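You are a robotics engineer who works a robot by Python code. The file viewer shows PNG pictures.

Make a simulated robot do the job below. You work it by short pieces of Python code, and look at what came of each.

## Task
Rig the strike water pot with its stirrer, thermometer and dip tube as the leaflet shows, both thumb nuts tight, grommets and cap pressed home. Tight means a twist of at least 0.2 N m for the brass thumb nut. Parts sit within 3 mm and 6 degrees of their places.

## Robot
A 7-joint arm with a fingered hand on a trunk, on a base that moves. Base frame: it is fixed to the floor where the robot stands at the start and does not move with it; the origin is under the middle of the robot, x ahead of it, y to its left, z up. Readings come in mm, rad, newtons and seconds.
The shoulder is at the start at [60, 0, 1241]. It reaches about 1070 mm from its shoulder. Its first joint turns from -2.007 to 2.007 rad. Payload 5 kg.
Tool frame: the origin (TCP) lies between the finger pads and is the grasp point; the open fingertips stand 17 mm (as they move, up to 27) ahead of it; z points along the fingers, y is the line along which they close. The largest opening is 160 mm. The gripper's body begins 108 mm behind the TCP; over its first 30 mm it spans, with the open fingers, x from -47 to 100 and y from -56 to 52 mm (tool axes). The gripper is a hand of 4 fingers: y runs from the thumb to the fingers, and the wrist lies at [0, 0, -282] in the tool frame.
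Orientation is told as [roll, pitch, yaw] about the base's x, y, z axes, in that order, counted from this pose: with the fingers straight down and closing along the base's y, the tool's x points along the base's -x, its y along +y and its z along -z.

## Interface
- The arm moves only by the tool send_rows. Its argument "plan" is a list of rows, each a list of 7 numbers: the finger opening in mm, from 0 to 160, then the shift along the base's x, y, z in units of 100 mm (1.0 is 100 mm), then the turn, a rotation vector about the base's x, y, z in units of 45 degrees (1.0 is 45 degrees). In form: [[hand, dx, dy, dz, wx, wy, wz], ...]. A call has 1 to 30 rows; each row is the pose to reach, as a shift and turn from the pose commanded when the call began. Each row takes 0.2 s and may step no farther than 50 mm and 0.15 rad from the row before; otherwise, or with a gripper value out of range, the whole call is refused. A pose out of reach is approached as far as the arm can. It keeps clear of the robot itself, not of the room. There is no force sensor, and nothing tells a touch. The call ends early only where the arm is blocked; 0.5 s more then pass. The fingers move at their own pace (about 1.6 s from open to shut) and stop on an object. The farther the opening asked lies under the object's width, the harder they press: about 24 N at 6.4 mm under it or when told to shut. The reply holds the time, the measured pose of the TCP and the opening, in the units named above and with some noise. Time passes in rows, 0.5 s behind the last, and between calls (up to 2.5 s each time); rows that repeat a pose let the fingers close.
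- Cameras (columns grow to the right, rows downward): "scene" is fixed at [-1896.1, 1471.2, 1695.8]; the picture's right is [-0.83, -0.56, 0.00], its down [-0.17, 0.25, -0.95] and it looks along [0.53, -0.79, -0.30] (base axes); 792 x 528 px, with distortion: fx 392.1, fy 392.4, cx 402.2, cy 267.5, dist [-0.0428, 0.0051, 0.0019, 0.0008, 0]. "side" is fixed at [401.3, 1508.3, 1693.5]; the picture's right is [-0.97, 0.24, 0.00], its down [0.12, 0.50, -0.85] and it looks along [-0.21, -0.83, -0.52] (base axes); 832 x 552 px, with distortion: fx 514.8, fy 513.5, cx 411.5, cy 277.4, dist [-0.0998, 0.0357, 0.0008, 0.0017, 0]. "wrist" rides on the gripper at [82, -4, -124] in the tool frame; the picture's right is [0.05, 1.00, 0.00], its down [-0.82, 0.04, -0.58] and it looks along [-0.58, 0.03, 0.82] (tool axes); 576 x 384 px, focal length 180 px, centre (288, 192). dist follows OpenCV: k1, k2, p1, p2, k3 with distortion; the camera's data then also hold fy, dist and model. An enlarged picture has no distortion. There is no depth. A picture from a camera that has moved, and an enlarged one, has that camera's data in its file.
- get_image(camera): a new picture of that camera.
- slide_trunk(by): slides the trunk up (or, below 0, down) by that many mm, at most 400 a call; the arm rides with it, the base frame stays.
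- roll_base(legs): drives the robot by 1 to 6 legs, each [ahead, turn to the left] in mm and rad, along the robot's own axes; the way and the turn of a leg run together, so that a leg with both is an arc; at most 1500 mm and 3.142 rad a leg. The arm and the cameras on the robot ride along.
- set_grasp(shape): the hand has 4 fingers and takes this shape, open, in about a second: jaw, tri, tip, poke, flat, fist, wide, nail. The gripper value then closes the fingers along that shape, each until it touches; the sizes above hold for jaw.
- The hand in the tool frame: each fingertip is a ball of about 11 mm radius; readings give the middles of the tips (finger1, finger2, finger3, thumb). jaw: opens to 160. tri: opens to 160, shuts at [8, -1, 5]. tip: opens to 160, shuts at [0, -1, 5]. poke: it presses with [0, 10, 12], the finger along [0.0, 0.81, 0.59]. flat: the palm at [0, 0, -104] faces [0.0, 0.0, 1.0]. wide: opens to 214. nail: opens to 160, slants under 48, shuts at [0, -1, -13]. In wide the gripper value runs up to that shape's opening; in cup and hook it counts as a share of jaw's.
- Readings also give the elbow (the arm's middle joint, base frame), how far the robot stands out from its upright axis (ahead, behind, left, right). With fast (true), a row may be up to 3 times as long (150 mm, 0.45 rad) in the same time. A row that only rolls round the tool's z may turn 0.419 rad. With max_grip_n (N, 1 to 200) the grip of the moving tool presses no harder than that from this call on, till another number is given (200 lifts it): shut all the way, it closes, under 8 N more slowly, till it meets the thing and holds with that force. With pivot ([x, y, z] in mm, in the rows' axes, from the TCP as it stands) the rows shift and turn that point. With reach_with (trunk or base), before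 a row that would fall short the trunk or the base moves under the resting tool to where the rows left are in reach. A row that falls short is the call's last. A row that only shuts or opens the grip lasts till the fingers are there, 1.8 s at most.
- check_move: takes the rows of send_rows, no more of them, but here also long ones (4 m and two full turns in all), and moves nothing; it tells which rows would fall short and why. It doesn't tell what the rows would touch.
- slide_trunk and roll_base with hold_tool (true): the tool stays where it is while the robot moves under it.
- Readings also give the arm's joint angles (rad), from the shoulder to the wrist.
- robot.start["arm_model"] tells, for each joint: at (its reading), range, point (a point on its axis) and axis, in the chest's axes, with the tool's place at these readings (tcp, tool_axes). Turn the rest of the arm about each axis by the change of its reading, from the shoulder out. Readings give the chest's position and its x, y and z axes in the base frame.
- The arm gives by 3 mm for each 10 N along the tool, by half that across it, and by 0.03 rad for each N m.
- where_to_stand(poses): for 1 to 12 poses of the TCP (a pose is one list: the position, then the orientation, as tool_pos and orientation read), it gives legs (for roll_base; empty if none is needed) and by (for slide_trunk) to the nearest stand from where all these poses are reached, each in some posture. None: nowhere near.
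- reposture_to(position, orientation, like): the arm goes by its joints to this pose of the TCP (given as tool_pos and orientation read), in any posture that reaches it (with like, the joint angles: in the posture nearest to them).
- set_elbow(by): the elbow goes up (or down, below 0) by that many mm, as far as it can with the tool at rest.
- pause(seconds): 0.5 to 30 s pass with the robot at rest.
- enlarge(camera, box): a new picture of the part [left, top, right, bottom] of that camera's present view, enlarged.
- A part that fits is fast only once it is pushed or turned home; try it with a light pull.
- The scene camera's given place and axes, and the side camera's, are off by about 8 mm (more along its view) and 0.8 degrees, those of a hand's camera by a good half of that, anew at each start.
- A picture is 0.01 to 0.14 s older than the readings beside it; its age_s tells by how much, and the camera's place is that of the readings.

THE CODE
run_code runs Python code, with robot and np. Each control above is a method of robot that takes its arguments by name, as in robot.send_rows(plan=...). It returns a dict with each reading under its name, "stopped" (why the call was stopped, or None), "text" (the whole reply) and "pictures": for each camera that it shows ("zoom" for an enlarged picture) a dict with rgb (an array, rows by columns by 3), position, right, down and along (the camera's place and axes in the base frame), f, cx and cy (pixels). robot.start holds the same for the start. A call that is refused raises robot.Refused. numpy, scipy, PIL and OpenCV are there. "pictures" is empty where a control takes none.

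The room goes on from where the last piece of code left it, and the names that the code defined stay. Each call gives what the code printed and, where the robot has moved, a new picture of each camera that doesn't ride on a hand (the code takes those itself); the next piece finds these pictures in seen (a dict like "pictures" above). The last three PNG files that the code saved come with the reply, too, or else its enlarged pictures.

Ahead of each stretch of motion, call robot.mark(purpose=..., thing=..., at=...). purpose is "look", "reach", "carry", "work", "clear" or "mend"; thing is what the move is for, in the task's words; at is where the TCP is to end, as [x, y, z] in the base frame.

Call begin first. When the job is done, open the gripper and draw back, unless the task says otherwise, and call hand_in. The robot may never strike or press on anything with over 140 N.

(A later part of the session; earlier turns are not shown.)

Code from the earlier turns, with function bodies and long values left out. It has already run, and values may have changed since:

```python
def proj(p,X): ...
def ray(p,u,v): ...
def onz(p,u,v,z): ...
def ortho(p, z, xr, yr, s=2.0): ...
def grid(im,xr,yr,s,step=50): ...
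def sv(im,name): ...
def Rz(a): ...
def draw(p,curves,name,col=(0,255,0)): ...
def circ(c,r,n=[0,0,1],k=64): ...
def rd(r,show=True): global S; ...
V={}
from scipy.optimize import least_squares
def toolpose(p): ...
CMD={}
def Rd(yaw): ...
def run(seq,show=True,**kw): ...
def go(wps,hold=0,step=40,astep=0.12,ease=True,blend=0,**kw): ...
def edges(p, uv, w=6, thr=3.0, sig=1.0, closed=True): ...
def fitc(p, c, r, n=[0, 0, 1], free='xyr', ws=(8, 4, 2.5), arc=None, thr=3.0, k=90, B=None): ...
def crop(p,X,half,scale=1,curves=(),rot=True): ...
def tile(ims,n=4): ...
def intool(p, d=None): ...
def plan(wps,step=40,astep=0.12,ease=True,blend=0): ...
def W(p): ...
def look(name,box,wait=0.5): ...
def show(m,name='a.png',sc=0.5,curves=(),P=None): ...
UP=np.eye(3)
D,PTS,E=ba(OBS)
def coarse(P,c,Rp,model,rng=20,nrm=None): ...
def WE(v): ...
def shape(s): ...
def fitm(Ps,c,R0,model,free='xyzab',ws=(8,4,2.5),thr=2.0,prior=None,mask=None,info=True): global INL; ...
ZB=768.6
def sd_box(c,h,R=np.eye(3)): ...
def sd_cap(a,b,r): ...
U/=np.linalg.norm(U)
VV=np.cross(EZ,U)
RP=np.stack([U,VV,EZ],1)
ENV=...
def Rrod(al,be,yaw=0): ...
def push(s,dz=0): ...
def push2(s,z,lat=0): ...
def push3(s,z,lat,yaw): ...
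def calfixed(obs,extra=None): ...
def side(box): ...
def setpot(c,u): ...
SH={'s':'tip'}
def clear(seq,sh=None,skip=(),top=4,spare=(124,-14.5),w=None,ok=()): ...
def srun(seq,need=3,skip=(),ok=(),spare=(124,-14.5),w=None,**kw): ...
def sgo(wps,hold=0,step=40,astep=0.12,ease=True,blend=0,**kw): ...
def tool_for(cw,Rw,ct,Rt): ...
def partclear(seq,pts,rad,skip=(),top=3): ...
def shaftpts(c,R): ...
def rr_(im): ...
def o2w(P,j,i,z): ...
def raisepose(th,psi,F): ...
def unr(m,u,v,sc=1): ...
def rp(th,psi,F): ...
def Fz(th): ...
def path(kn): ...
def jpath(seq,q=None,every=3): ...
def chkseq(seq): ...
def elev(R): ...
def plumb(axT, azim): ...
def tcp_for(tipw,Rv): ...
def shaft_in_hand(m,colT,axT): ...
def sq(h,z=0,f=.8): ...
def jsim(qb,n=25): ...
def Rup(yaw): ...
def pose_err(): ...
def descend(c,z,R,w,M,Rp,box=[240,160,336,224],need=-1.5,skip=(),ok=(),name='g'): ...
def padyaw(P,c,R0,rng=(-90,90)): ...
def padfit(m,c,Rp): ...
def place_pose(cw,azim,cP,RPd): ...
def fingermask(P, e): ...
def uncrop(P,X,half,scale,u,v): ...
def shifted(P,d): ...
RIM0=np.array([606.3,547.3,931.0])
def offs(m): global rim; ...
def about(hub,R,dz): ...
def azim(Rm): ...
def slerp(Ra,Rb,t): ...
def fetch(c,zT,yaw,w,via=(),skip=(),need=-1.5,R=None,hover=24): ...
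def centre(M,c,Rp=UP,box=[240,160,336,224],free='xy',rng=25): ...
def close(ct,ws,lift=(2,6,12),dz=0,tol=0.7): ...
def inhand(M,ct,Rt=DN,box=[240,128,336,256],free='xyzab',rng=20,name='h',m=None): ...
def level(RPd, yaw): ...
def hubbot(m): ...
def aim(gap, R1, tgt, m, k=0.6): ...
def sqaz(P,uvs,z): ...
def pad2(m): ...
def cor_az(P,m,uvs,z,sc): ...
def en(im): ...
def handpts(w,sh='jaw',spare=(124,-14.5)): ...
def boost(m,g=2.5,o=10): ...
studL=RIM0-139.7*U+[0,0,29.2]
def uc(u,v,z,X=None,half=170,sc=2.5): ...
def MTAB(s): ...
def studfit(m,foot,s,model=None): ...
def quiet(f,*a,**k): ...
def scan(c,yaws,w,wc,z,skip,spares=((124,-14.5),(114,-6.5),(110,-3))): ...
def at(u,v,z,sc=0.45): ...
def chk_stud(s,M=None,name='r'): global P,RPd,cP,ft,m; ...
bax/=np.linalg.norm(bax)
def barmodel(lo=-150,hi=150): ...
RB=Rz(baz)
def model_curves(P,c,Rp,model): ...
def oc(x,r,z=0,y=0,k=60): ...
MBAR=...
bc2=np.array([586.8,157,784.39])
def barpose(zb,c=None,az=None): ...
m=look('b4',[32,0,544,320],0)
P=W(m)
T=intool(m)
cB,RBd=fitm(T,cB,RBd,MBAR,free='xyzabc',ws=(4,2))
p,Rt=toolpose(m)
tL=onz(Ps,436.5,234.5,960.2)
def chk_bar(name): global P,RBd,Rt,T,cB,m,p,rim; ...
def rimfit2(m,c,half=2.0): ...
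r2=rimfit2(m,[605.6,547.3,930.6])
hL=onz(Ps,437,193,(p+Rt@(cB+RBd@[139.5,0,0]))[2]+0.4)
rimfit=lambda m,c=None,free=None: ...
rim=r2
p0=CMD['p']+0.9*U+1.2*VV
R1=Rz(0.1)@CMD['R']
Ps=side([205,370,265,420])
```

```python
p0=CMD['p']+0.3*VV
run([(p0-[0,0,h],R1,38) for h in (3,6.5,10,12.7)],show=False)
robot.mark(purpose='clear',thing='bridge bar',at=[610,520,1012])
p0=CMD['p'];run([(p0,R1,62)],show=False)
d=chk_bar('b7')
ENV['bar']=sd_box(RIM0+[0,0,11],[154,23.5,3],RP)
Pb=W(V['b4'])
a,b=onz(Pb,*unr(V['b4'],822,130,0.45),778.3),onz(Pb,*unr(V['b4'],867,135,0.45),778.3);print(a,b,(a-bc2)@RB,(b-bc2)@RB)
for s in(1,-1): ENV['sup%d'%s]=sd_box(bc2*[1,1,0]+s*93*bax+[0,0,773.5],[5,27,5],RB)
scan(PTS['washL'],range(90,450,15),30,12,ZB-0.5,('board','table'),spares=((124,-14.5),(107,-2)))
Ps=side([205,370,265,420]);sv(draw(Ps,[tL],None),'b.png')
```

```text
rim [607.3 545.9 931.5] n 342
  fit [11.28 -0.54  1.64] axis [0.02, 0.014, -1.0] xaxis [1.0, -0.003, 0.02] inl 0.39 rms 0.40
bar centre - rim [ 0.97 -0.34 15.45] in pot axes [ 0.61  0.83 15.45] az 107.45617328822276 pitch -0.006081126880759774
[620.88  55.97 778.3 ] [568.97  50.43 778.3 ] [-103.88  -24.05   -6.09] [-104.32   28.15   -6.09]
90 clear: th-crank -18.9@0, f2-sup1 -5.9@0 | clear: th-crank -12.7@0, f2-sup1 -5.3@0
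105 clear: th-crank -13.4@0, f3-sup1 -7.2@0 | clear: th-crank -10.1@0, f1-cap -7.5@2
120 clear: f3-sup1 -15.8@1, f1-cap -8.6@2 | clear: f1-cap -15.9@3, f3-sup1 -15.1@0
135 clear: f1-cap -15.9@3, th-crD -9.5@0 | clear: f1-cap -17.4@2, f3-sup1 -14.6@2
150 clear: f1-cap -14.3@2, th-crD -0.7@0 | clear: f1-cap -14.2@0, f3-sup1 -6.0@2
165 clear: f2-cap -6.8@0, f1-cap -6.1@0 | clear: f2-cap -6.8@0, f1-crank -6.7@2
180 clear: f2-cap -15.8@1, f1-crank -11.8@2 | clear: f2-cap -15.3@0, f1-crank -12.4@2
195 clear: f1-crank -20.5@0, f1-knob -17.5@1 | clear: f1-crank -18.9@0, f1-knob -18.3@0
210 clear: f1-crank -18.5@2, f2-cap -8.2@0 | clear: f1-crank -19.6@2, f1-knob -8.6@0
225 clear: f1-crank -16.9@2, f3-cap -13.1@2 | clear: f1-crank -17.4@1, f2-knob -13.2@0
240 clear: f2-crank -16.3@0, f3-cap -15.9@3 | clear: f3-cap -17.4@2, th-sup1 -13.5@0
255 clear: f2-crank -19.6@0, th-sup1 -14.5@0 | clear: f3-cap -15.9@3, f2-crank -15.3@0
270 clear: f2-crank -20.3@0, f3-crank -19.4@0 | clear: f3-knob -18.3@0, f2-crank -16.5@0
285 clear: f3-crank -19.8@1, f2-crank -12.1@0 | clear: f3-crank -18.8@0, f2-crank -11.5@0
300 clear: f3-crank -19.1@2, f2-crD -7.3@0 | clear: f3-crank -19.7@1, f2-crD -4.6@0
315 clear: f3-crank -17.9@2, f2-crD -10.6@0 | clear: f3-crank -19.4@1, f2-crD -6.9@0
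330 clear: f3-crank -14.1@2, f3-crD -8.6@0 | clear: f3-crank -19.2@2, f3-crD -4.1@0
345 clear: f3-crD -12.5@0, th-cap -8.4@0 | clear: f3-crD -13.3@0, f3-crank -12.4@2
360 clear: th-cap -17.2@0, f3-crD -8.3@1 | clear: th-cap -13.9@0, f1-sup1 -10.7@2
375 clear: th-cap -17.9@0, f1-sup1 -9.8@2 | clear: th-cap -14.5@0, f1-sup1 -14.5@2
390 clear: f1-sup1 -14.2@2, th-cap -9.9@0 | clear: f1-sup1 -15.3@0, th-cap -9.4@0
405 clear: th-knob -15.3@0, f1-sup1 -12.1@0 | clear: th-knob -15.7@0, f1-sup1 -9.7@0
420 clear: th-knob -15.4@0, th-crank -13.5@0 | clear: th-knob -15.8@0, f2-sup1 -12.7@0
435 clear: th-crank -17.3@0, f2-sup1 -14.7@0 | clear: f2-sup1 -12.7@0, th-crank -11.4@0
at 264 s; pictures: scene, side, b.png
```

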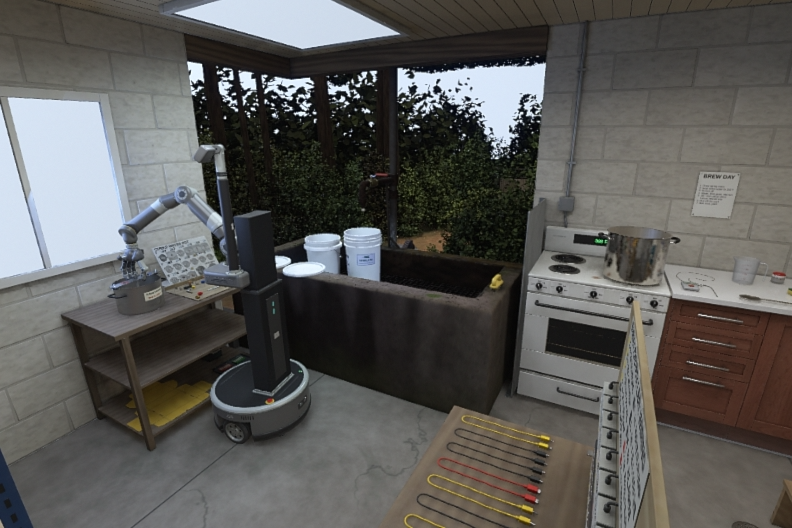

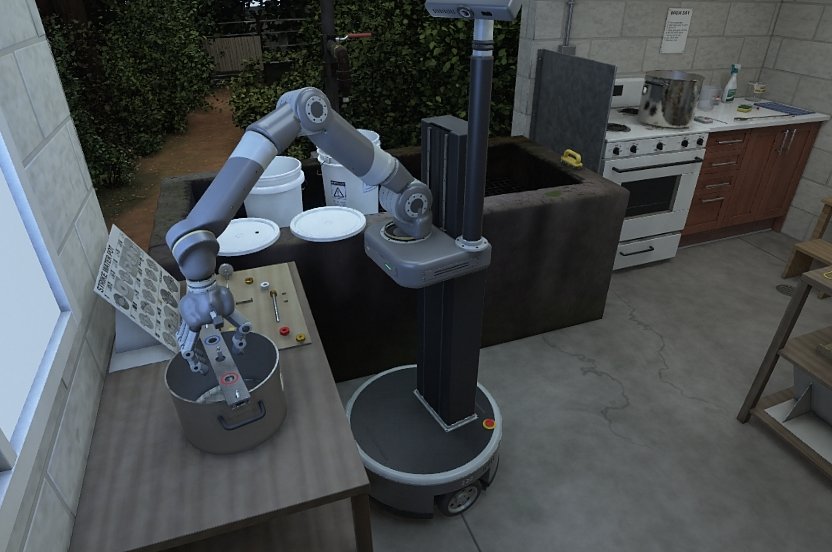

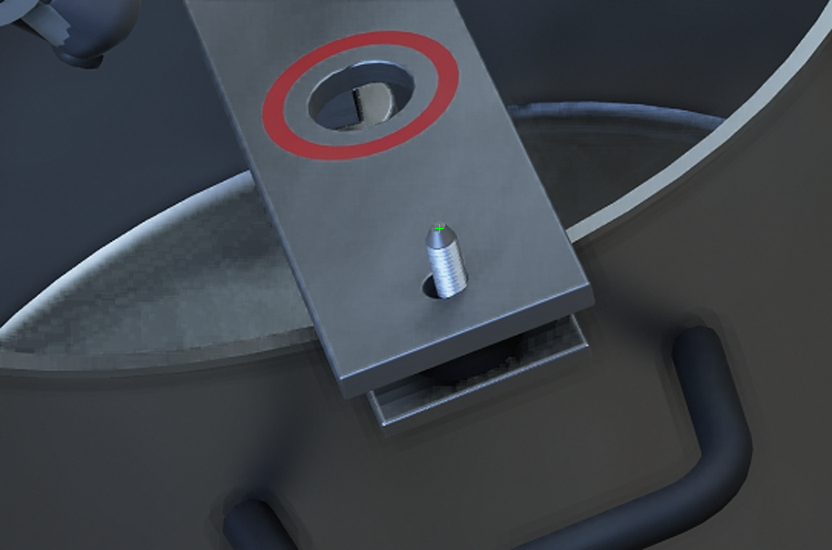

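```python
for s in(1,-1): ENV['sup%d'%s]=sd_box(bc2*[1,1,0]+s*102.5*bax+[0,0,773.5],[4,26,4.9],RB)
SH['s']='nail'
scan(PTS['washL'],range(90,450,10),30,12,ZB-0.5,('board','table'),spares=((124,-14.5),(107,-2)))
print()
scan(PTS['washR'],range(90,450,10),30,12,ZB-0.5,('board','table'),spares=((124,-14.5),(107,-2)))
SH['s']='jaw'
Pq=W(V['r1']);im=ortho(Pq,772,(560,780),(120,340),4);sv(grid(im,(560,780),(120,340),4,20),'a.png')
```

```text
90 clear: th-crank -13.5@0, f2-sup1 5.3@0 | clear: th-crank -12.3@0, f2-sup1 6.1@0
100 clear: th-crank -11.9@0, f3-gred -2.6@0 | clear: th-crank -10.9@0, th-crD 6.4@0
110 clear: th-crank -7.8@0, th-crD -4.0@0 | clear: th-crank -7.0@0, th-crD -2.4@0
120 clear: th-crD -13.6@0, th-crank -2.9@0 | clear: th-crD -9.9@0, th-crank -2.4@0
130 clear: th-crD -14.6@0, f3-well 0.9@0 | clear: th-crD -14.3@0, th-crank 2.3@0
140 clear: th-crD -8.4@0, f2-cap 6.0@0 | clear: th-crD -8.5@0, f2-cap 5.7@0
150 clear: th-crD -0.5@0, f2-cap 1.2@0 | clear: th-crD -0.7@0, f2-cap 1.1@0
160 clear: f2-cap -4.2@0, th-crD 7.0@0 | clear: f2-cap -3.9@0, th-crD 6.9@0
170 clear: f2-cap -9.7@0, f1-gblue 12.1@0 | clear: f2-cap -8.2@0, f1-gblue 13.6@0
180 clear: f2-cap -11.4@0, f1-gblue -9.1@0 | clear: f2-cap -9.6@0, f1-crC -1.7@0
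190 clear: f1-gblue -12.9@0, f2-cap -11.4@0 | clear: f1-crC -11.7@0, f2-cap -9.6@0
200 clear: f2-cap -11.4@0, f1-crC -3.5@0 | clear: f1-crC -13.6@0, f2-cap -9.5@0
210 clear: f3-gblue -12.9@0, f2-cap -8.3@0 | clear: f2-cap -7.4@0, th-sup1 -2.6@0
220 clear: f2-knob -9.1@0, f1-crA -7.9@0 | clear: f3-crC -9.5@0, f2-knob -9.1@0
230 clear: f2-knob -17.2@0, f2-crank -9.2@0 | clear: f2-knob -17.2@0, f3-crC -13.3@0
240 clear: f2-knob -13.4@0, f2-crank -10.6@0 | clear: f2-knob -13.3@0, f2-crank -8.6@0
250 clear: f2-crank -11.5@0, f1-rail -8.9@0 | clear: f2-crank -9.3@0, th-sup1 -5.2@0
260 clear: f2-crank -12.0@0, f1-rail -11.7@0 | clear: f2-crank -10.0@0, th-sup1 -2.2@0
270 clear: f2-crank -12.1@0, f1-rail -10.6@0 | clear: f2-crank -10.2@0, f1-crB -5.1@0
280 clear: f2-crank -10.6@0, f3-rail -10.1@0 | clear: f2-crank -9.0@0, f1-crB -5.0@0
290 clear: f3-rail -11.8@0, f2-crank -6.7@0 | clear: f2-crank -5.4@0, f2-crD 0.6@0
300 clear: f2-crD -10.1@0, f3-rail -9.6@0 | clear: f2-crD -6.5@0, f2-crank -1.0@0
310 clear: f2-crD -13.4@0, f3-rail -3.7@0 | clear: f2-crD -11.9@0, f3-crB -11.5@0
320 clear: f2-crD -7.1@0, th-cap 4.8@0 | clear: f2-crD -6.9@0, f3-crB 4.0@0
330 clear: th-cap -0.2@0, f2-crD 0.5@0 | clear: th-cap -0.2@0, f2-crD 0.3@0
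340 clear: th-cap -5.4@0, f2-crD 8.2@0 | clear: th-cap -5.3@0, f2-crD 7.8@0
350 clear: th-cap -10.8@0, f2-crD 15.2@0 | clear: th-cap -9.9@0, f2-crD 14.8@0
360 clear: th-cap -12.1@0, f2-sup1 12.8@0 | clear: th-cap -10.9@0, f2-sup1 12.2@0
370 clear: th-cap -12.1@0, f2-sup1 8.2@0 | clear: th-cap -10.9@0, f2-sup1 8.5@0
380 clear: th-cap -12.1@0, f2-sup1 3.2@0 | clear: th-cap -10.9@0, f2-sup1 3.7@0
390 clear: th-cap -9.5@0, th-crank -3.2@0 | clear: th-cap -8.9@0, th-crank -2.5@0
400 clear: th-knob -10.0@0, th-crank -9.3@0 | clear: th-knob -10.2@0, th-crank -8.0@0
410 clear: th-knob -18.6@0, th-crank -11.6@0 | clear: th-knob -18.7@0, th-crank -10.4@0
420 clear: th-knob -14.4@0, th-crank -12.5@0 | clear: th-knob -14.6@0, th-crank -11.2@0
430 clear: th-crank -12.9@0, th-knob -5.8@0 | clear: th-crank -11.7@0, th-knob -6.0@0
440 clear: th-crank -13.4@0, f2-sup1 -1.0@0 | clear: th-crank -12.1@0, f2-sup1 0.6@0

90 clear: th-dip -16.2@1, f2-therm -12.6@1 | clear: th-dip -15.8@0, f2-therm -11.0@0
100 clear: th-dip -16.2@1, f2-therm -12.6@1 | clear: th-dip -15.8@0, f2-therm -11.1@0
110 clear: th-dip -16.1@1, f2-therm -11.7@1 | clear: th-dip -15.4@0, f2-therm -10.1@0
120 clear: f2-dial -18.3@0, th-dip -15.7@1 | clear: f2-dial -17.3@0, th-dip -16.5@0
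130 clear: f2-dial -18.3@0, th-dip -15.7@0 | clear: f2-dial -18.7@0, th-dip -14.2@0
140 clear: f2-dial -17.4@1, th-dip -14.3@0 | clear: f2-dial -17.1@1, th-dip -10.4@0
150 clear: f2-dial -12.8@2, th-dip -8.1@0 | clear: f2-dial -12.4@1, th-dip -3.8@0
160 clear: f2-dial -7.3@2, th-dip 0.7@0 | clear: f2-dial -8.1@0, th-dip 3.6@0
170 clear: f2-dial -2.6@1, th-dip 10.5@0 | clear: f2-dial -2.6@1, th-dip 12.4@0
180 clear: f2-dial 3.8@1, f3-dial 17.6@0 | clear: f2-dial 3.5@0, f3-dial 16.4@0
190 clear: f2-dial 10.8@2, f3-dial 20.6@0 | clear: f2-dial 10.1@2, f3-dial 18.9@0
200 clear: f2-dial 15.1@2, th-therm 18.3@0 | clear: f2-dial 12.9@2, th-therm 19.8@0
210 clear: th-therm 8.1@0, f2-dip 13.6@1 | clear: th-therm 10.6@0, f2-dip 13.2@0
220 clear: th-therm -0.9@0, f2-dip 5.8@0 | clear: th-therm 2.4@0, f1-rail 2.6@0
230 clear: th-therm -8.8@0, f2-dip -2.6@0 | clear: f1-rail -9.6@0, th-therm -4.4@0
240 clear: th-therm -13.9@0, f2-dip -11.4@0 | clear: th-therm -9.4@0, f2-dip -8.9@0
250 clear: f2-dip -14.9@0, th-therm -14.4@1 | clear: th-therm -13.6@0, f1-leaflet -11.9@1
260 clear: f2-dip -14.5@0, f1-leaflet -13.8@0 | clear: f2-dip -13.8@0, f1-leaflet -13.3@1
270 clear: th-therm -14.6@1, f2-dip -14.3@1 | clear: f2-dip -15.1@0, th-therm -14.1@1
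280 clear: th-therm -14.5@1, f2-dip -14.3@1 | clear: f2-dip -15.2@0, th-therm -14.1@1
290 clear: f2-dip -14.4@0, th-therm -14.1@1 | clear: f2-dip -13.9@0, th-therm -13.3@1
300 clear: th-dial -19.8@0, f2-dip -15.1@0 | clear: th-dial -20.0@0, f1-rail -14.2@0
310 clear: th-dial -18.7@0, f2-dip -15.1@0 | clear: th-dial -19.2@0, f2-dip -9.4@0
320 clear: th-dial -18.3@1, f2-dip -9.6@0 | clear: th-dial -18.8@1, f1-dip -11.7@0
330 clear: f1-dip -14.5@0, th-dial -14.1@2 | clear: f3-rail -14.1@0, th-dial -14.1@1
340 clear: f3-rail -11.8@0, th-dial -8.7@2 | clear: th-dial -8.6@1, f3-rail -4.4@0
350 clear: th-dial -3.9@1, f3-dip -1.0@0 | clear: f3-dip -5.7@0, th-dial -4.0@1
360 clear: f3-dip -12.6@1, th-dial 2.6@1 | clear: f3-dip -10.9@3, th-dial 2.5@1
370 clear: f1-thcA -7.6@0, f1-therm -3.2@2 | clear: f1-thcA -12.0@0, f1-therm -1.8@3
380 clear: f1-therm -4.8@0, f1-thcA -3.8@0 | clear: f1-therm -9.3@0, f1-thcA -2.2@0
390 clear: f3-thcA 7.6@0, f1-therm 10.9@0 | clear: f1-therm 4.7@0, f3-thcA 8.8@0
400 clear: f3-therm -8.9@2, f3-thcA -7.8@0 | clear: f3-thcA -10.1@0, f3-therm 1.0@4
410 clear: f1-nutF -5.9@0, f3-therm -4.6@0 | clear: f3-therm -11.1@2, f3-thcA -4.5@0
420 clear: th-dip -11.9@1, f1-nutF -10.7@0 | clear: th-dip -12.1@0, f1-nutF -3.8@0
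430 clear: th-dip -15.7@1, f2-therm -11.8@0 | clear: th-dip -16.5@0, f2-therm -7.3@0
440 clear: th-dip -16.1@1, f2-therm -11.8@1 | clear: th-dip -15.3@0, f2-therm -9.9@0
at 264 s; pictures: a.png
```

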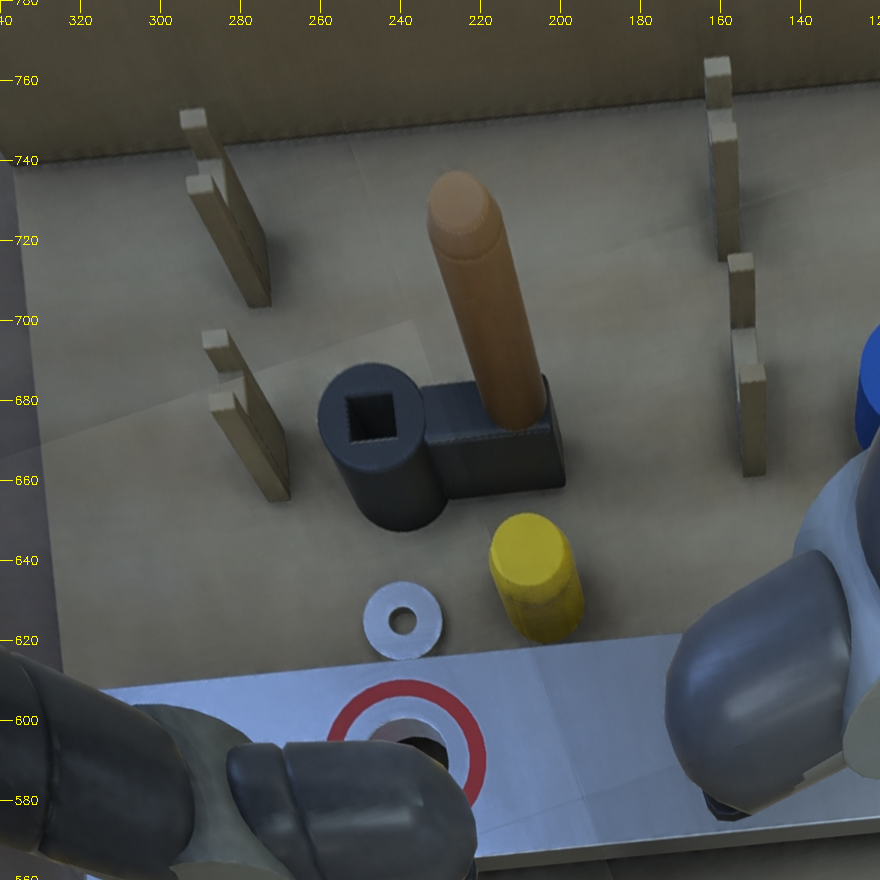

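```python
p0=CMD['p']
sgo([(p0+[0,0,25],None,None),(p0+[0,-10,58],None,None),(p0+[4,-70,72],Rd(295),None)],step=[14,30,40],blend=12,need=1.5,skip=('bar',),show=False)
robot.mark(purpose='reach',thing='steel washer',at=[626,240,768])
shape('nail');SH['s']='nail'
c=PTS['washL'];R=Rd(332)
seq=plan([([615,300,1012],Rd(315),26),([622,235,930],R,26),([c[0],c[1],850],R,26),([c[0]-1,c[1]+0.5,797],R,26)],step=[42,42,40,22],blend=30)
srun(seq,need=6)
m=look('w1',[160,96,416,288],0);P=W(m);p,Rt=toolpose(m)
x,f,e=fitc(P,coarse(P,c,UP,[('c',0,9.9,'all')],20),9.9,free='xy',ws=(3,2));cw=x[:3];print('washer',cw,(cw-p)@Rt,f)
print(fitc(P,cw,3.5,free='r',ws=(4,2)))
show(m,'a.png',0.8);print(S['fingertips'])
```

```text
clear: th-shaft 24.4@0, f1-shaft 26.2@2, f2-shaft 27.1@0, f3-shaft 42.6@0
t 266.6 pos [616.8, 467.2, 1019.3] ori [0.004, 0.005, -1.134] w 159.7 q [0.15, 0.543, 0.461, 1.583, -0.611, 1.264, -0.134]  
[[30.0, 120.0, -9.4], [0.2, 89.4, 7.2], [-30.6, 122.8, -12.8], [0.6, -89.4, 5.6]]
  clear: f1-handleR1 13.2@8, f2-crD 18.2@12, th-cap 19.4@12, f1-bar 23.4@6
t 269.8 pos [625.3, 240.3, 795.2] ori [-0.003, 0.001, -0.493] w 26.6 q [0.513, 0.803, 0.38, 1.84, -0.679, 0.691, -0.796]  
 cam-tool [624.67 241.54 795.26] err [-0.47  0.9  -1.74] rot err mrad [-2.57 -0.98 -5.2 ]
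washer [625.69 240.43 770.37] [-1.37 -0.45 24.89] 0.3888888888888889
(array([625.69, 240.43, 770.37,   3.57]), np.float64(0.5333333333333333), np.float64(0.5700557544382976))
[[31.0, 115.1, -6.6], [0.0, 23.7, -12.0], [-30.5, 116.2, -6.8], [0.5, -25.9, -13.8]]
at 270 s; pictures: scene, side, a.png
```

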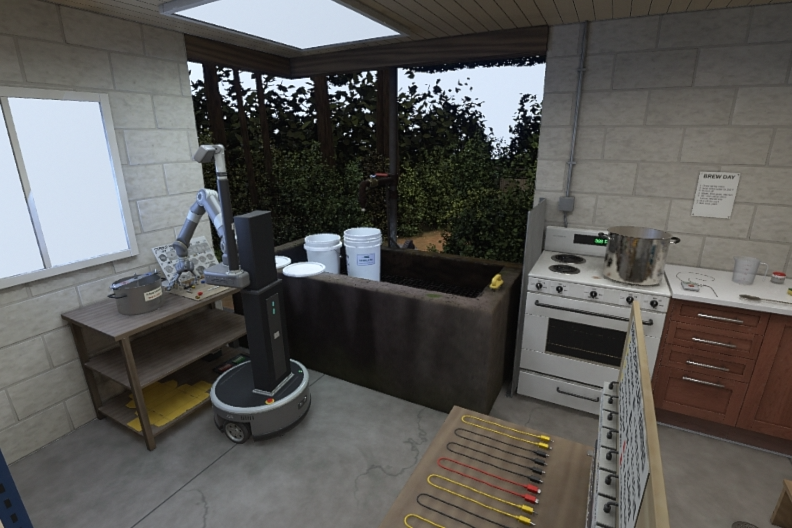

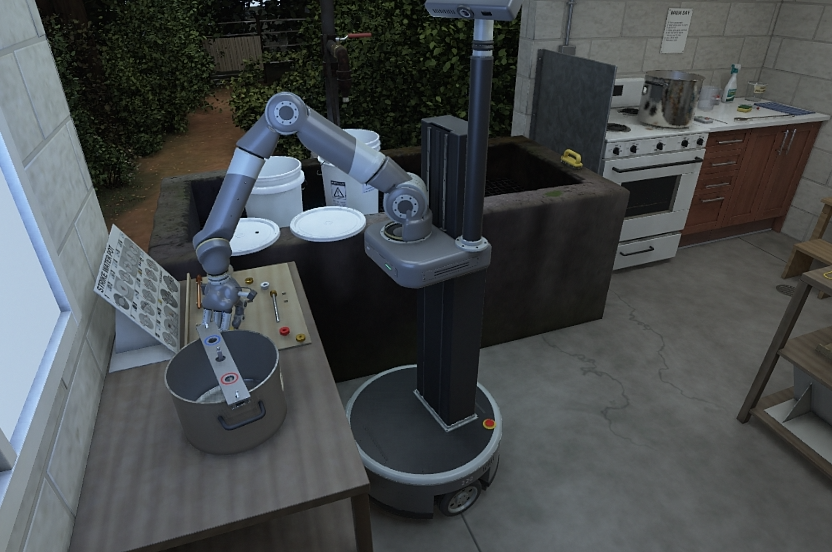

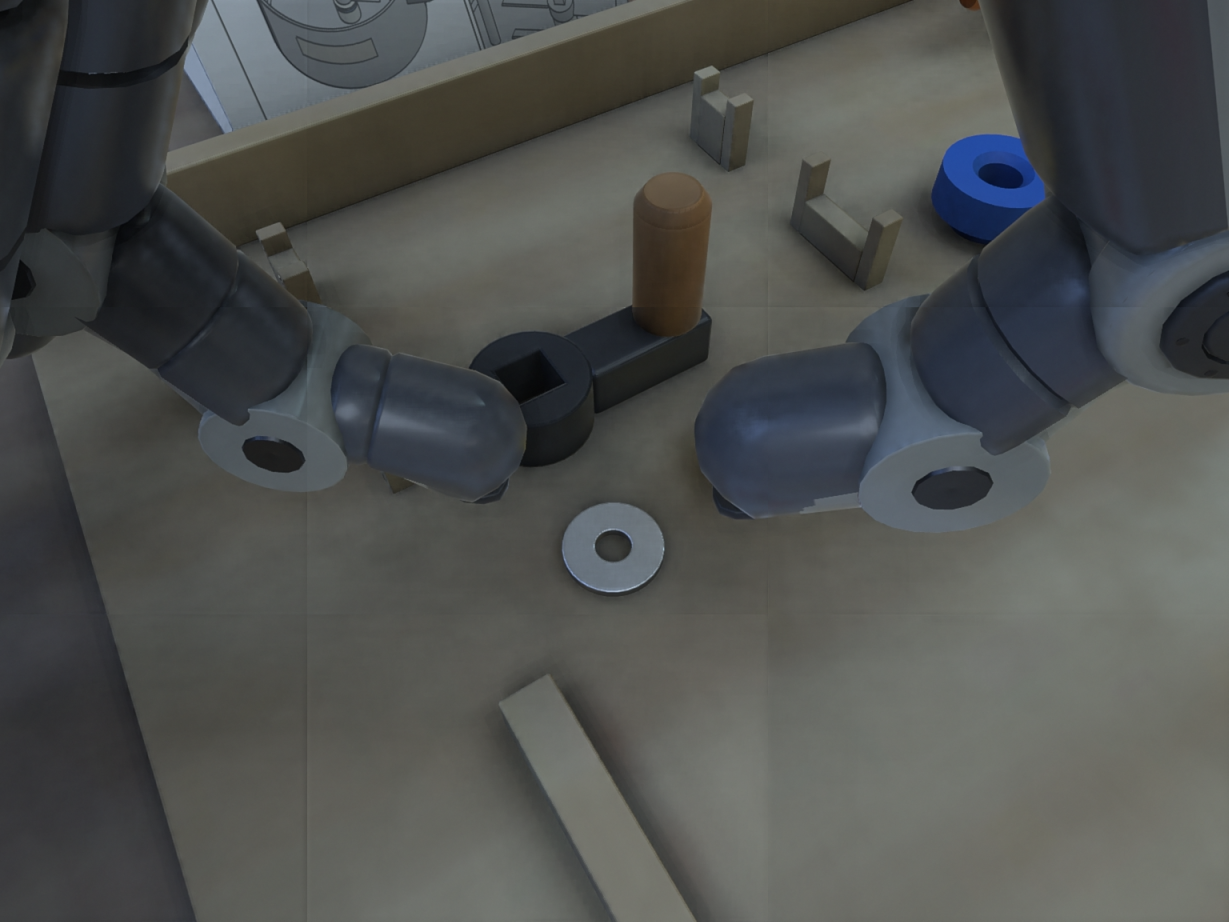

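```python
T=intool(m)
for nm,(u,v) in (('f nail',(487,502)),('f nail in',(507,485)),('t nail',(735,518)),('t nail in',(714,495))):
    dv=ray(T,*unr(m,u,v,0.8));print(nm,[ (T['position']+dv*(x0-T['position'][0])/dv[0]).round(1).tolist() for x0 in(0,3,6)])
p1=CMD['p'].copy();p1[2]=ZB+2.5
go([(p1,R,26)],step=7)
MW=[('c',0,9.9,'all'),('c',0,3.57,'all')]
m,ct=centre(MW,cw,box=[240,160,336,224],free='xy')
m2=look('w2',[160,128,416,256],0);show(m2,'a.png',0.8)
```

```text
f nail [[0.0, 21.8, 7.9], [3.0, 20.8, 3.1], [6.0, 19.8, -1.7]]
f nail in [[0.0, 17.6, 2.1], [3.0, 16.7, -2.5], [6.0, 15.8, -7.1]]
t nail [[0.0, -22.9, 10.6], [3.0, -22.3, 5.7], [6.0, -21.7, 0.8]]
t nail in [[0.0, -18.5, 3.2], [3.0, -18.1, -1.4], [6.0, -17.6, -6.1]]
t 271.3 pos [625.5, 240.5, 771.4] ori [-0.003, 0.001, -0.493] w 26.7 q [0.496, 0.85, 0.358, 1.826, -0.688, 0.651, -0.77]  
 cam-tool [625.7  241.09 770.18] err [ 0.56  0.45 -0.92] rot err mrad [-2.42  0.11 -3.41]
  fit [-0.15 -0.94 -0.19] axis [-0.001, -0.002, -1.0]   inl 0.76 rms 0.28
  tips [[29.7, 122.9, -13.5], [0.0, 23.7, -12.0], [-29.6, 124.7, -15.6], [0.5, -25.9, -13.8]]
at 271 s; pictures: scene, side, a.png
```

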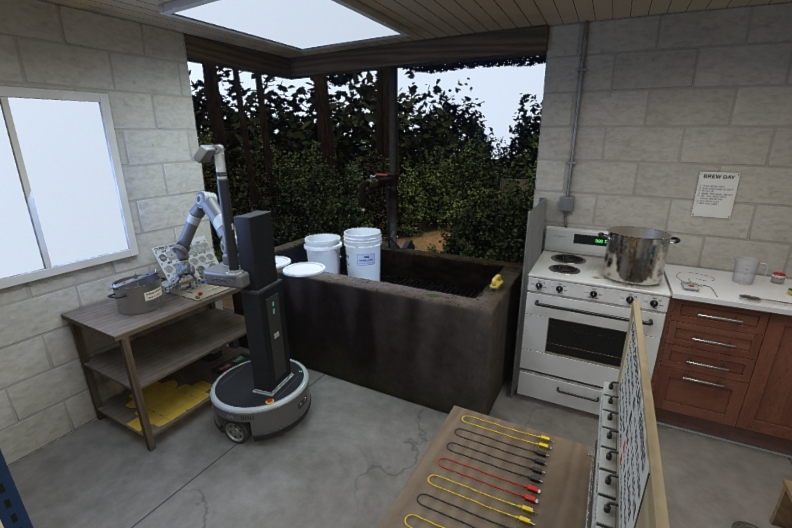

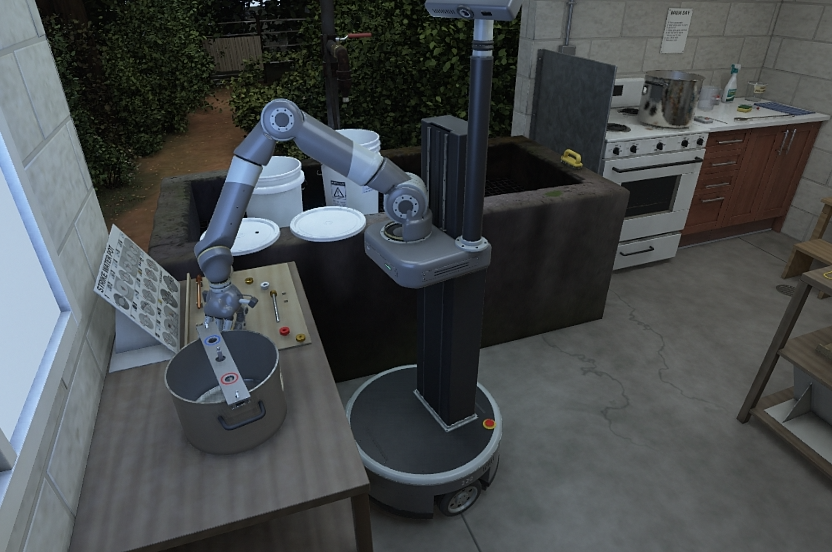

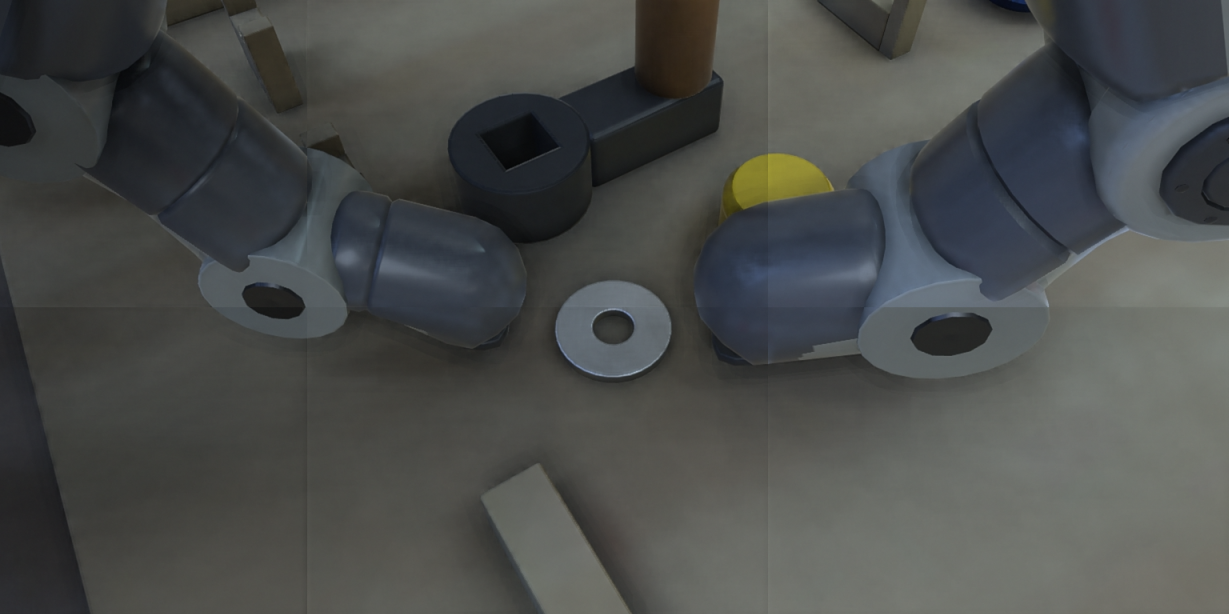

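```python
p=CMD['p']+R@np.array([0,-0.4,0])+[0,0,-5]
r=run([(p,R,26)],show=False);print(r['tool_pos'],r['fingertips'])
r=run([(p,R,0)],show=False,max_grip_n=5);print(r['clock'],r['tool_pos'],r['fingertips'],r['width'])
robot.mark(purpose='carry',thing='steel washer',at=[565,681,947])
r=run([(p+[0,0,h],R,0) for h in (5,13,21,29,37)]);print(r['fingertips'],r['width'])
m=look('h',[192,128,384,256],0);show(m,'a.png',1.0)
```

```text
[626.2, 240.8, 766.9] [[29.7, 122.9, -13.5], [0.0, 23.7, -12.0], [-29.6, 124.7, -15.6], [0.5, -25.9, -13.8]]
272.6 [626.1, 240.6, 766.9] [[30.5, 121.6, -12.4], [-0.6, 16.3, -12.1], [-29.6, 124.7, -15.6], [0.5, -19.8, -14.0]] 14.0
t 274.2 pos [624.6, 238.9, 802.8] ori [-0.003, 0.001, -0.493] w 9.6 q [0.52, 0.787, 0.386, 1.841, -0.67, 0.705, -0.813]  
 cam-tool [623.65 239.94 801.85] err [-1.3  -0.35 -1.25] rot err mrad [-3.07 -0.57 -4.38]
[[30.0, 101.7, 0.4], [-0.2, 14.3, -11.4], [-29.2, 101.3, 1.2], [0.5, -19.8, -14.0]] 9.6
at 274 s; pictures: scene, side, a.png
```

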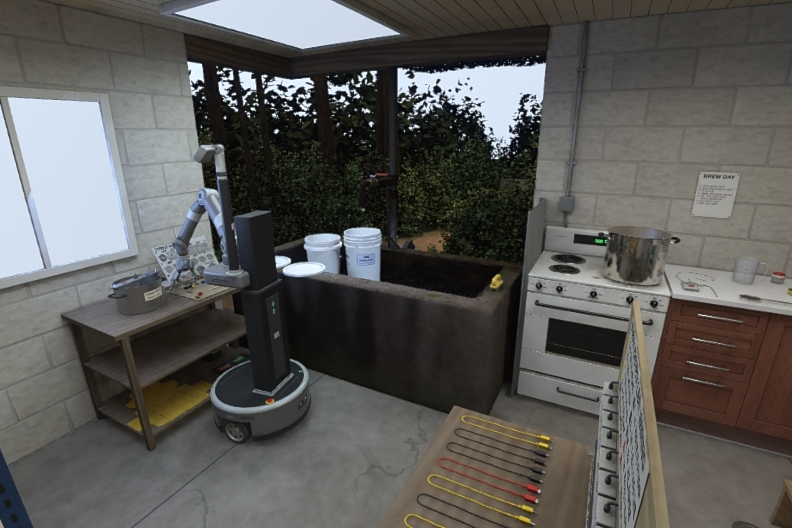

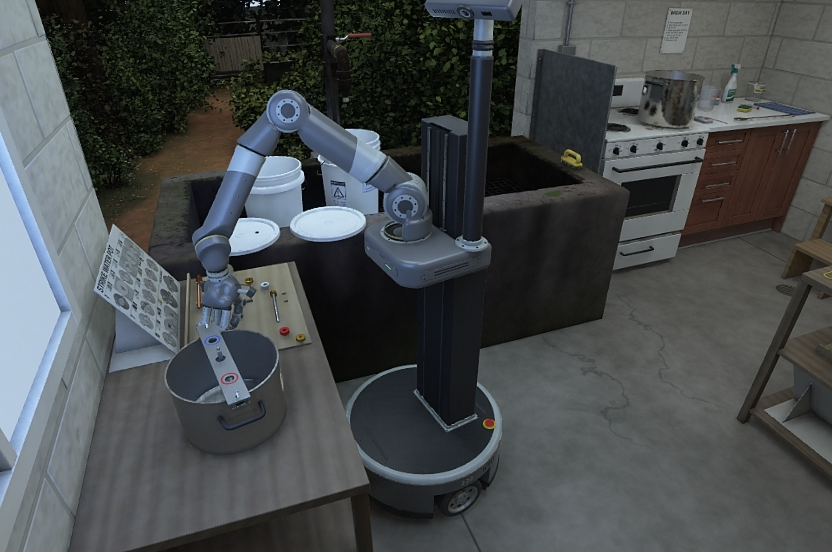

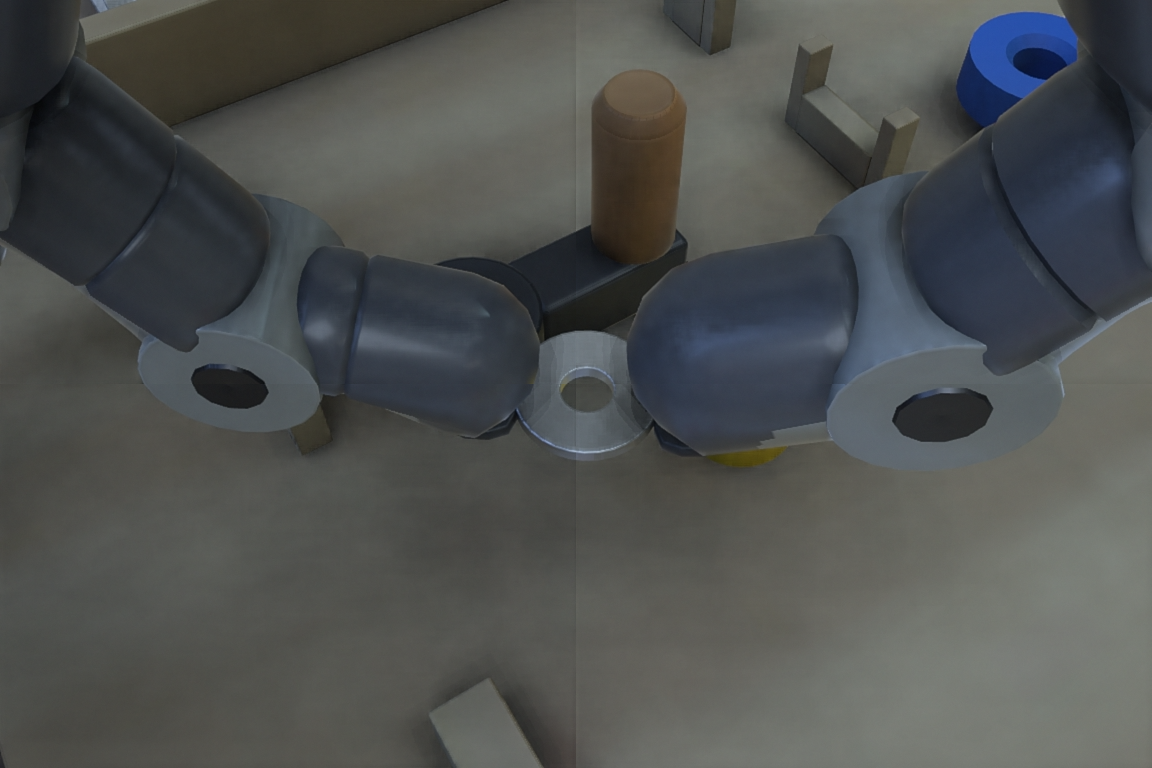

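```python
MW=[('c',0,9.9,(-55,55)),('c',0,9.9,(145,215)),('c',0,3.57,'all'),('c',-1.8,9.95,(-50,50))]
HB=1.8
mb=boost(m,2);_,cP,RPd=inhand(MW,np.array([0,-2.3,-3.5]),m=mb);T=intool(mb)
sv(crop(T,cP,100,4,curves=model_curves(T,cP,RPd,MW)),'b.png')
assert abs(cP[0])<2.5 and abs(cP[1]+2)<2 and RPd[2,2]<-0.99
R1=level(RPd,335);pa=studL+[0,0,26]-R1@(cP-HB*RPd[:,2])
sgo([([615,235,930],None,None),([595,290,1015],None,None),([565,600,1022],R1,None),(pa+[0,0,15],R1,None),(pa,R1,None)],step=[42,42,48,35,15],blend=35,need=8,spare=(101,1))
m=look('w3',[192,96,384,256],0);P=W(m)
show(m,'a.png',0.9,curves=[studL,circ(studL-[0,0,15.2],3),hubbot(m)],P=P)
```

```text
fit [-0.77 -2.58 -3.93] axis [0.021, -0.037, -0.999]   inl 0.78 rms 0.24
  clear: f2-studL 26.1@16, th-studL 26.5@16, f1-shaft 27.3@8, f1-bar 28.2@4
t 278.0 pos [562.8, 682.8, 983.2] ori [-0.037, 0.025, -0.435] w 9.9 q [-0.199, 0.862, 0.569, 1.18, -0.862, 1.492, -0.543]  
 cam-tool [564.25 683.3  983.01] err [-0.77  0.05 -0.98] rot err mrad [4.73 0.08 3.11]
at 278 s; pictures: scene, side, b.png, a.png
```

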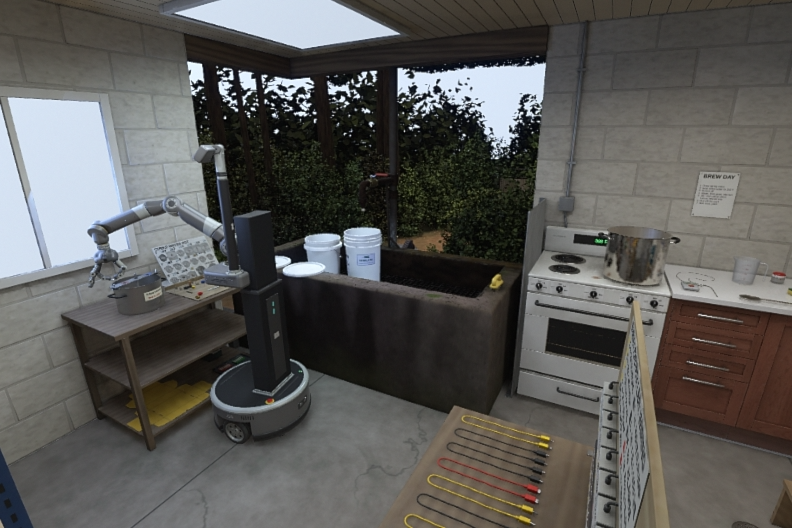

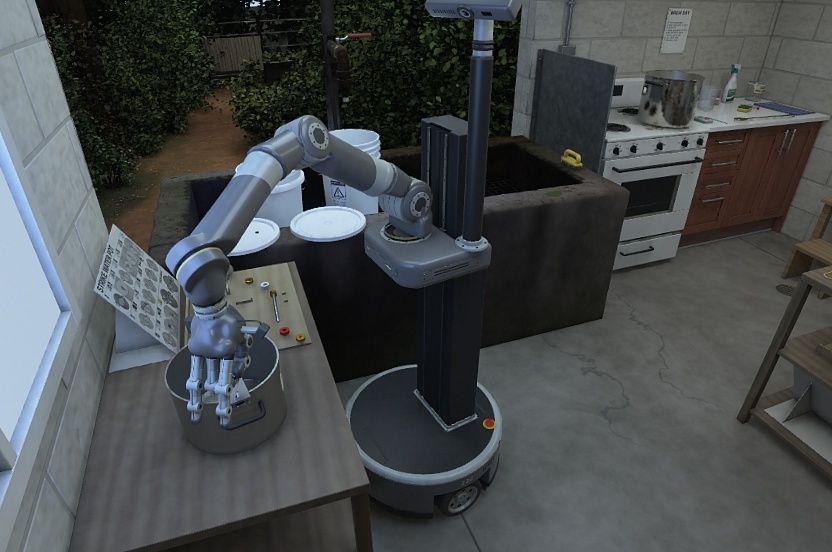

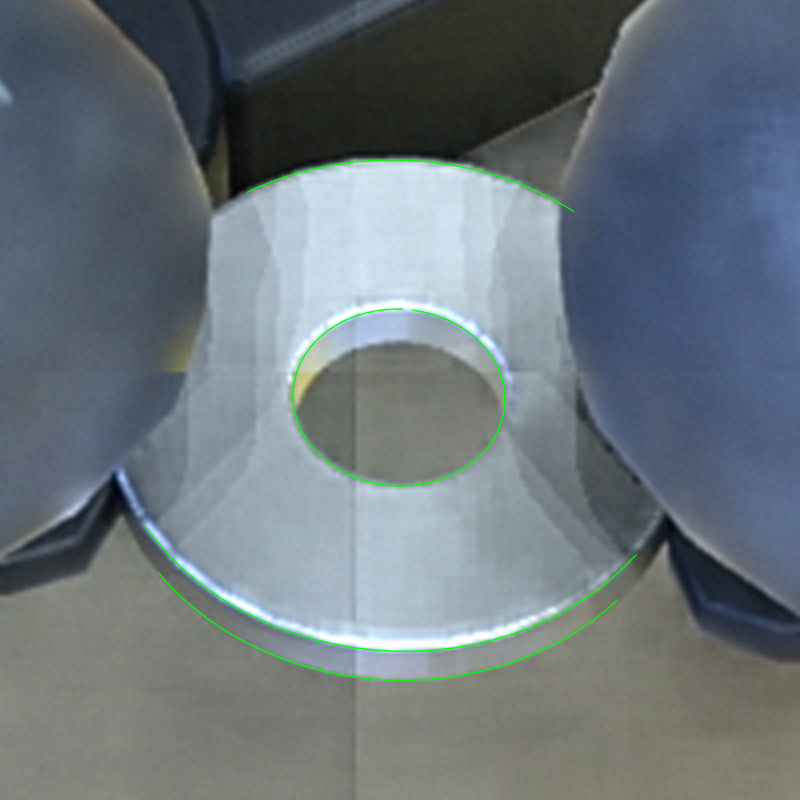

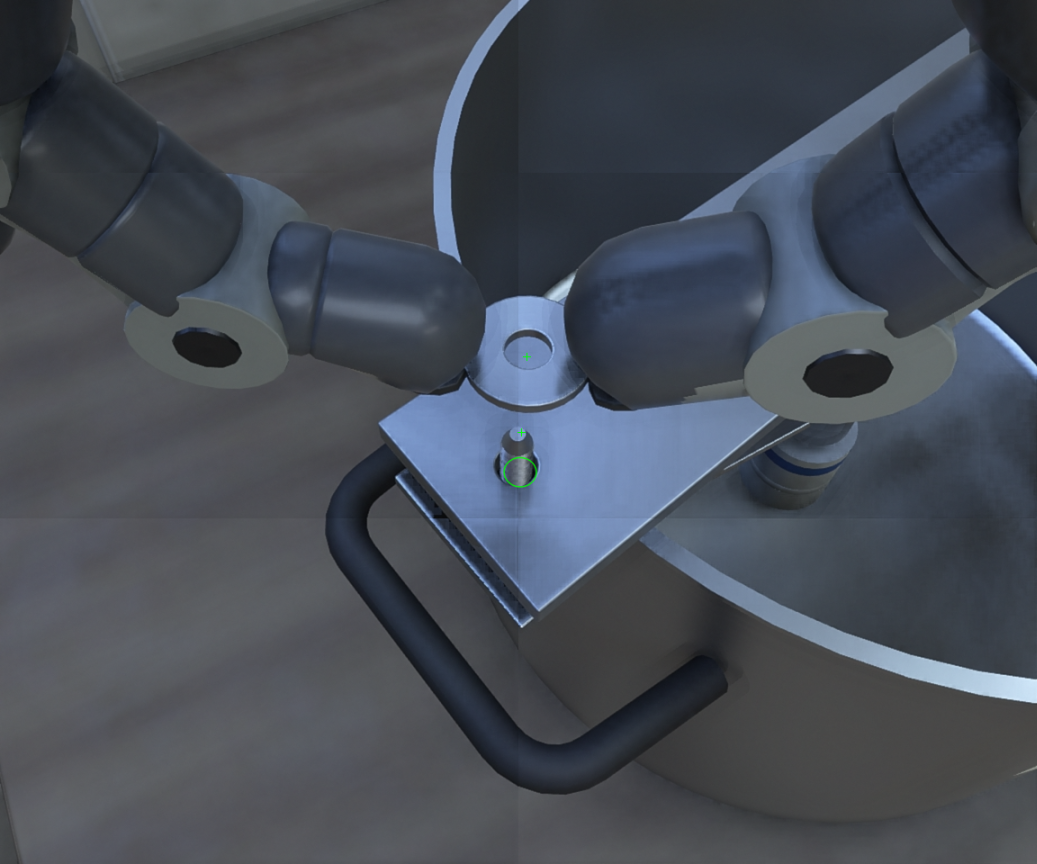

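```python
tip=onz(P,*unr(m,517,434,0.9),960.2)
tip,_=fitm(P,tip,UP,[('c',0,1.5,'all'),('s',-12,-5,3.0)],free='xy',ws=(3,2))
_,cP,RPd=inhand(MW,cP,RPd,m=m);print('washer bottom - tip',hubbot(m)-tip)
cornL=[onz(P,*unr(m,u,v,0.9),945.)-tip for u,v in((379,424),(537,612))];print([q@RP for q in cornL])
go([(aim(2.0,R1,tip,m,0.5),R1,None)],step=12)
m=look('w4',[224,128,352,256],0);P=W(m);_,cP,RPd=inhand(MW,cP,RPd,m=m)
print(hubbot(m)-tip)
sv(crop(P,tip,170,2.5,curves=[tip,tip+cornL[0],tip+cornL[1]]),'b.png')
```

```text
fit [564.91 681.59 960.2 ] axis [0.0, 0.0, 1.0]   inl 0.45 rms 0.44
  fit [-1.   -2.61 -4.1 ] axis [0.021, -0.035, -0.999]   inl 0.72 rms 0.27
washer bottom - tip [-0.7  -1.   25.17]
[array([-13.69,  24.27, -15.2 ]), array([-13.78, -22.7 , -15.2 ])]
t 279.3 pos [563.3, 684.1, 961.1] ori [-0.034, 0.026, -0.434] w 9.9 q [-0.202, 0.89, 0.564, 1.196, -0.855, 1.44, -0.513]  
 cam-tool [564.77 684.   960.08] err [-0.58 -0.26  0.24] rot err mrad [ 3.44 -0.24  2.56]
  fit [-0.59 -2.61 -4.65] axis [-0.006, -0.034, -0.999]   inl 0.78 rms 0.27
[-0.59 -0.09  2.8 ]
at 279 s; pictures: scene, side, b.png
```

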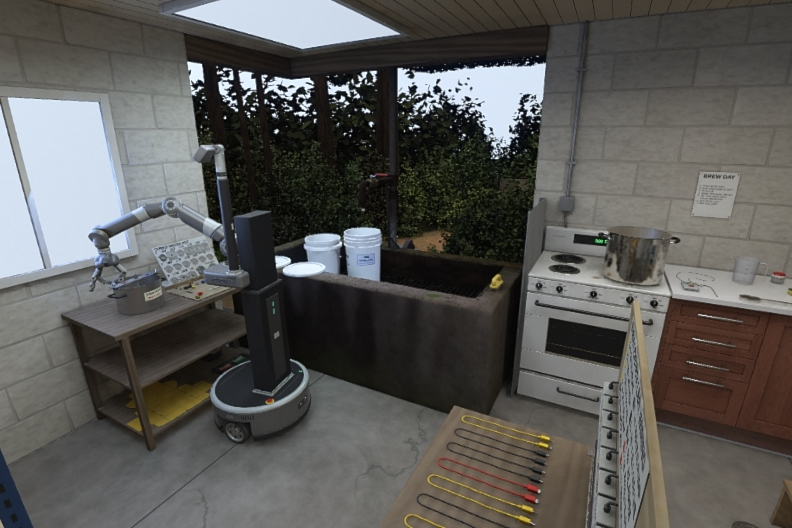

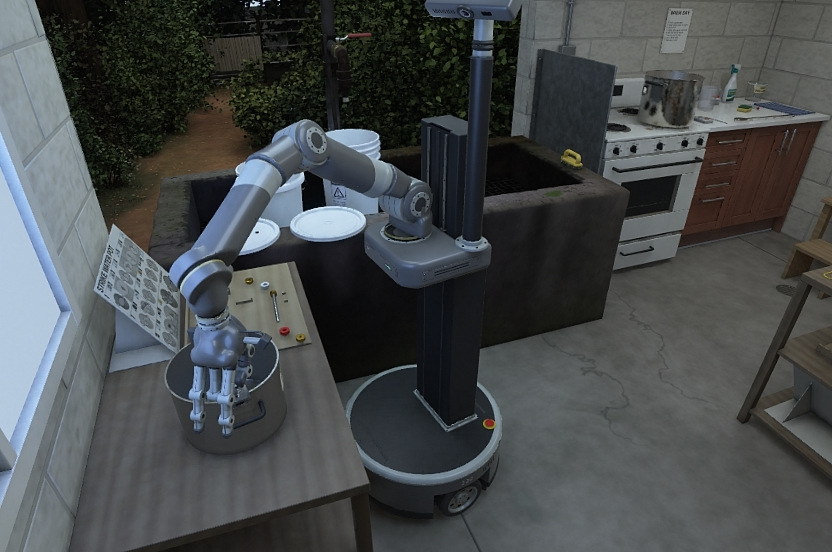

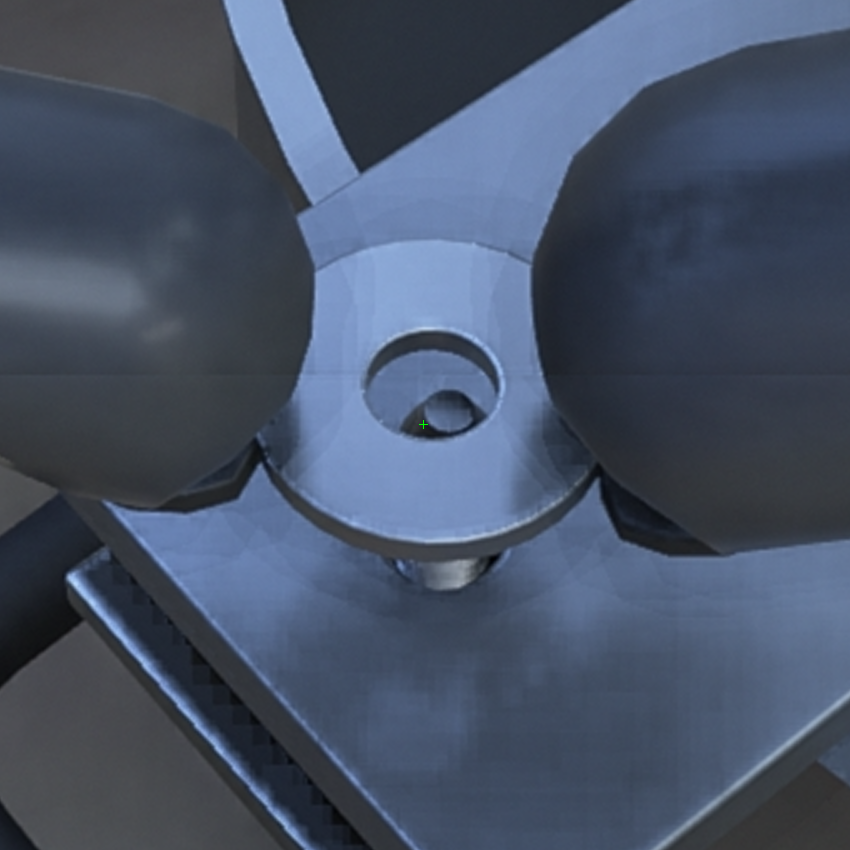

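```python
tip2=uc(448,412,960.2,tip);d=hubbot(m)-tip2;print(d)
p=CMD['p']-np.r_[d[:2],0]*0.85
run([(p-[0,0,h],R1,0) for h in (1,3,5,7.5)])
m=look('w5',[224,128,352,256],0);P=W(m);_,cP,RPd=inhand(MW,cP,RPd,m=m)
sv(crop(P,tip,170,2.5),'b.png')
```

```text
[-0.82  1.46  2.8 ]
t 280.3 pos [563.1, 683.2, 952.1] ori [-0.034, 0.026, -0.434] w 9.9 q [-0.199, 0.895, 0.562, 1.204, -0.853, 1.424, -0.506]  
 cam-tool [563.01 683.13 952.08] err [-3.04  0.11 -0.25] rot err mrad [5.46 2.93 3.62]
  fit [-0.55 -2.62 -4.69] axis [-0.006, -0.033, -0.999]   inl 0.79 rms 0.27
at 280 s; pictures: scene, side, b.png
```

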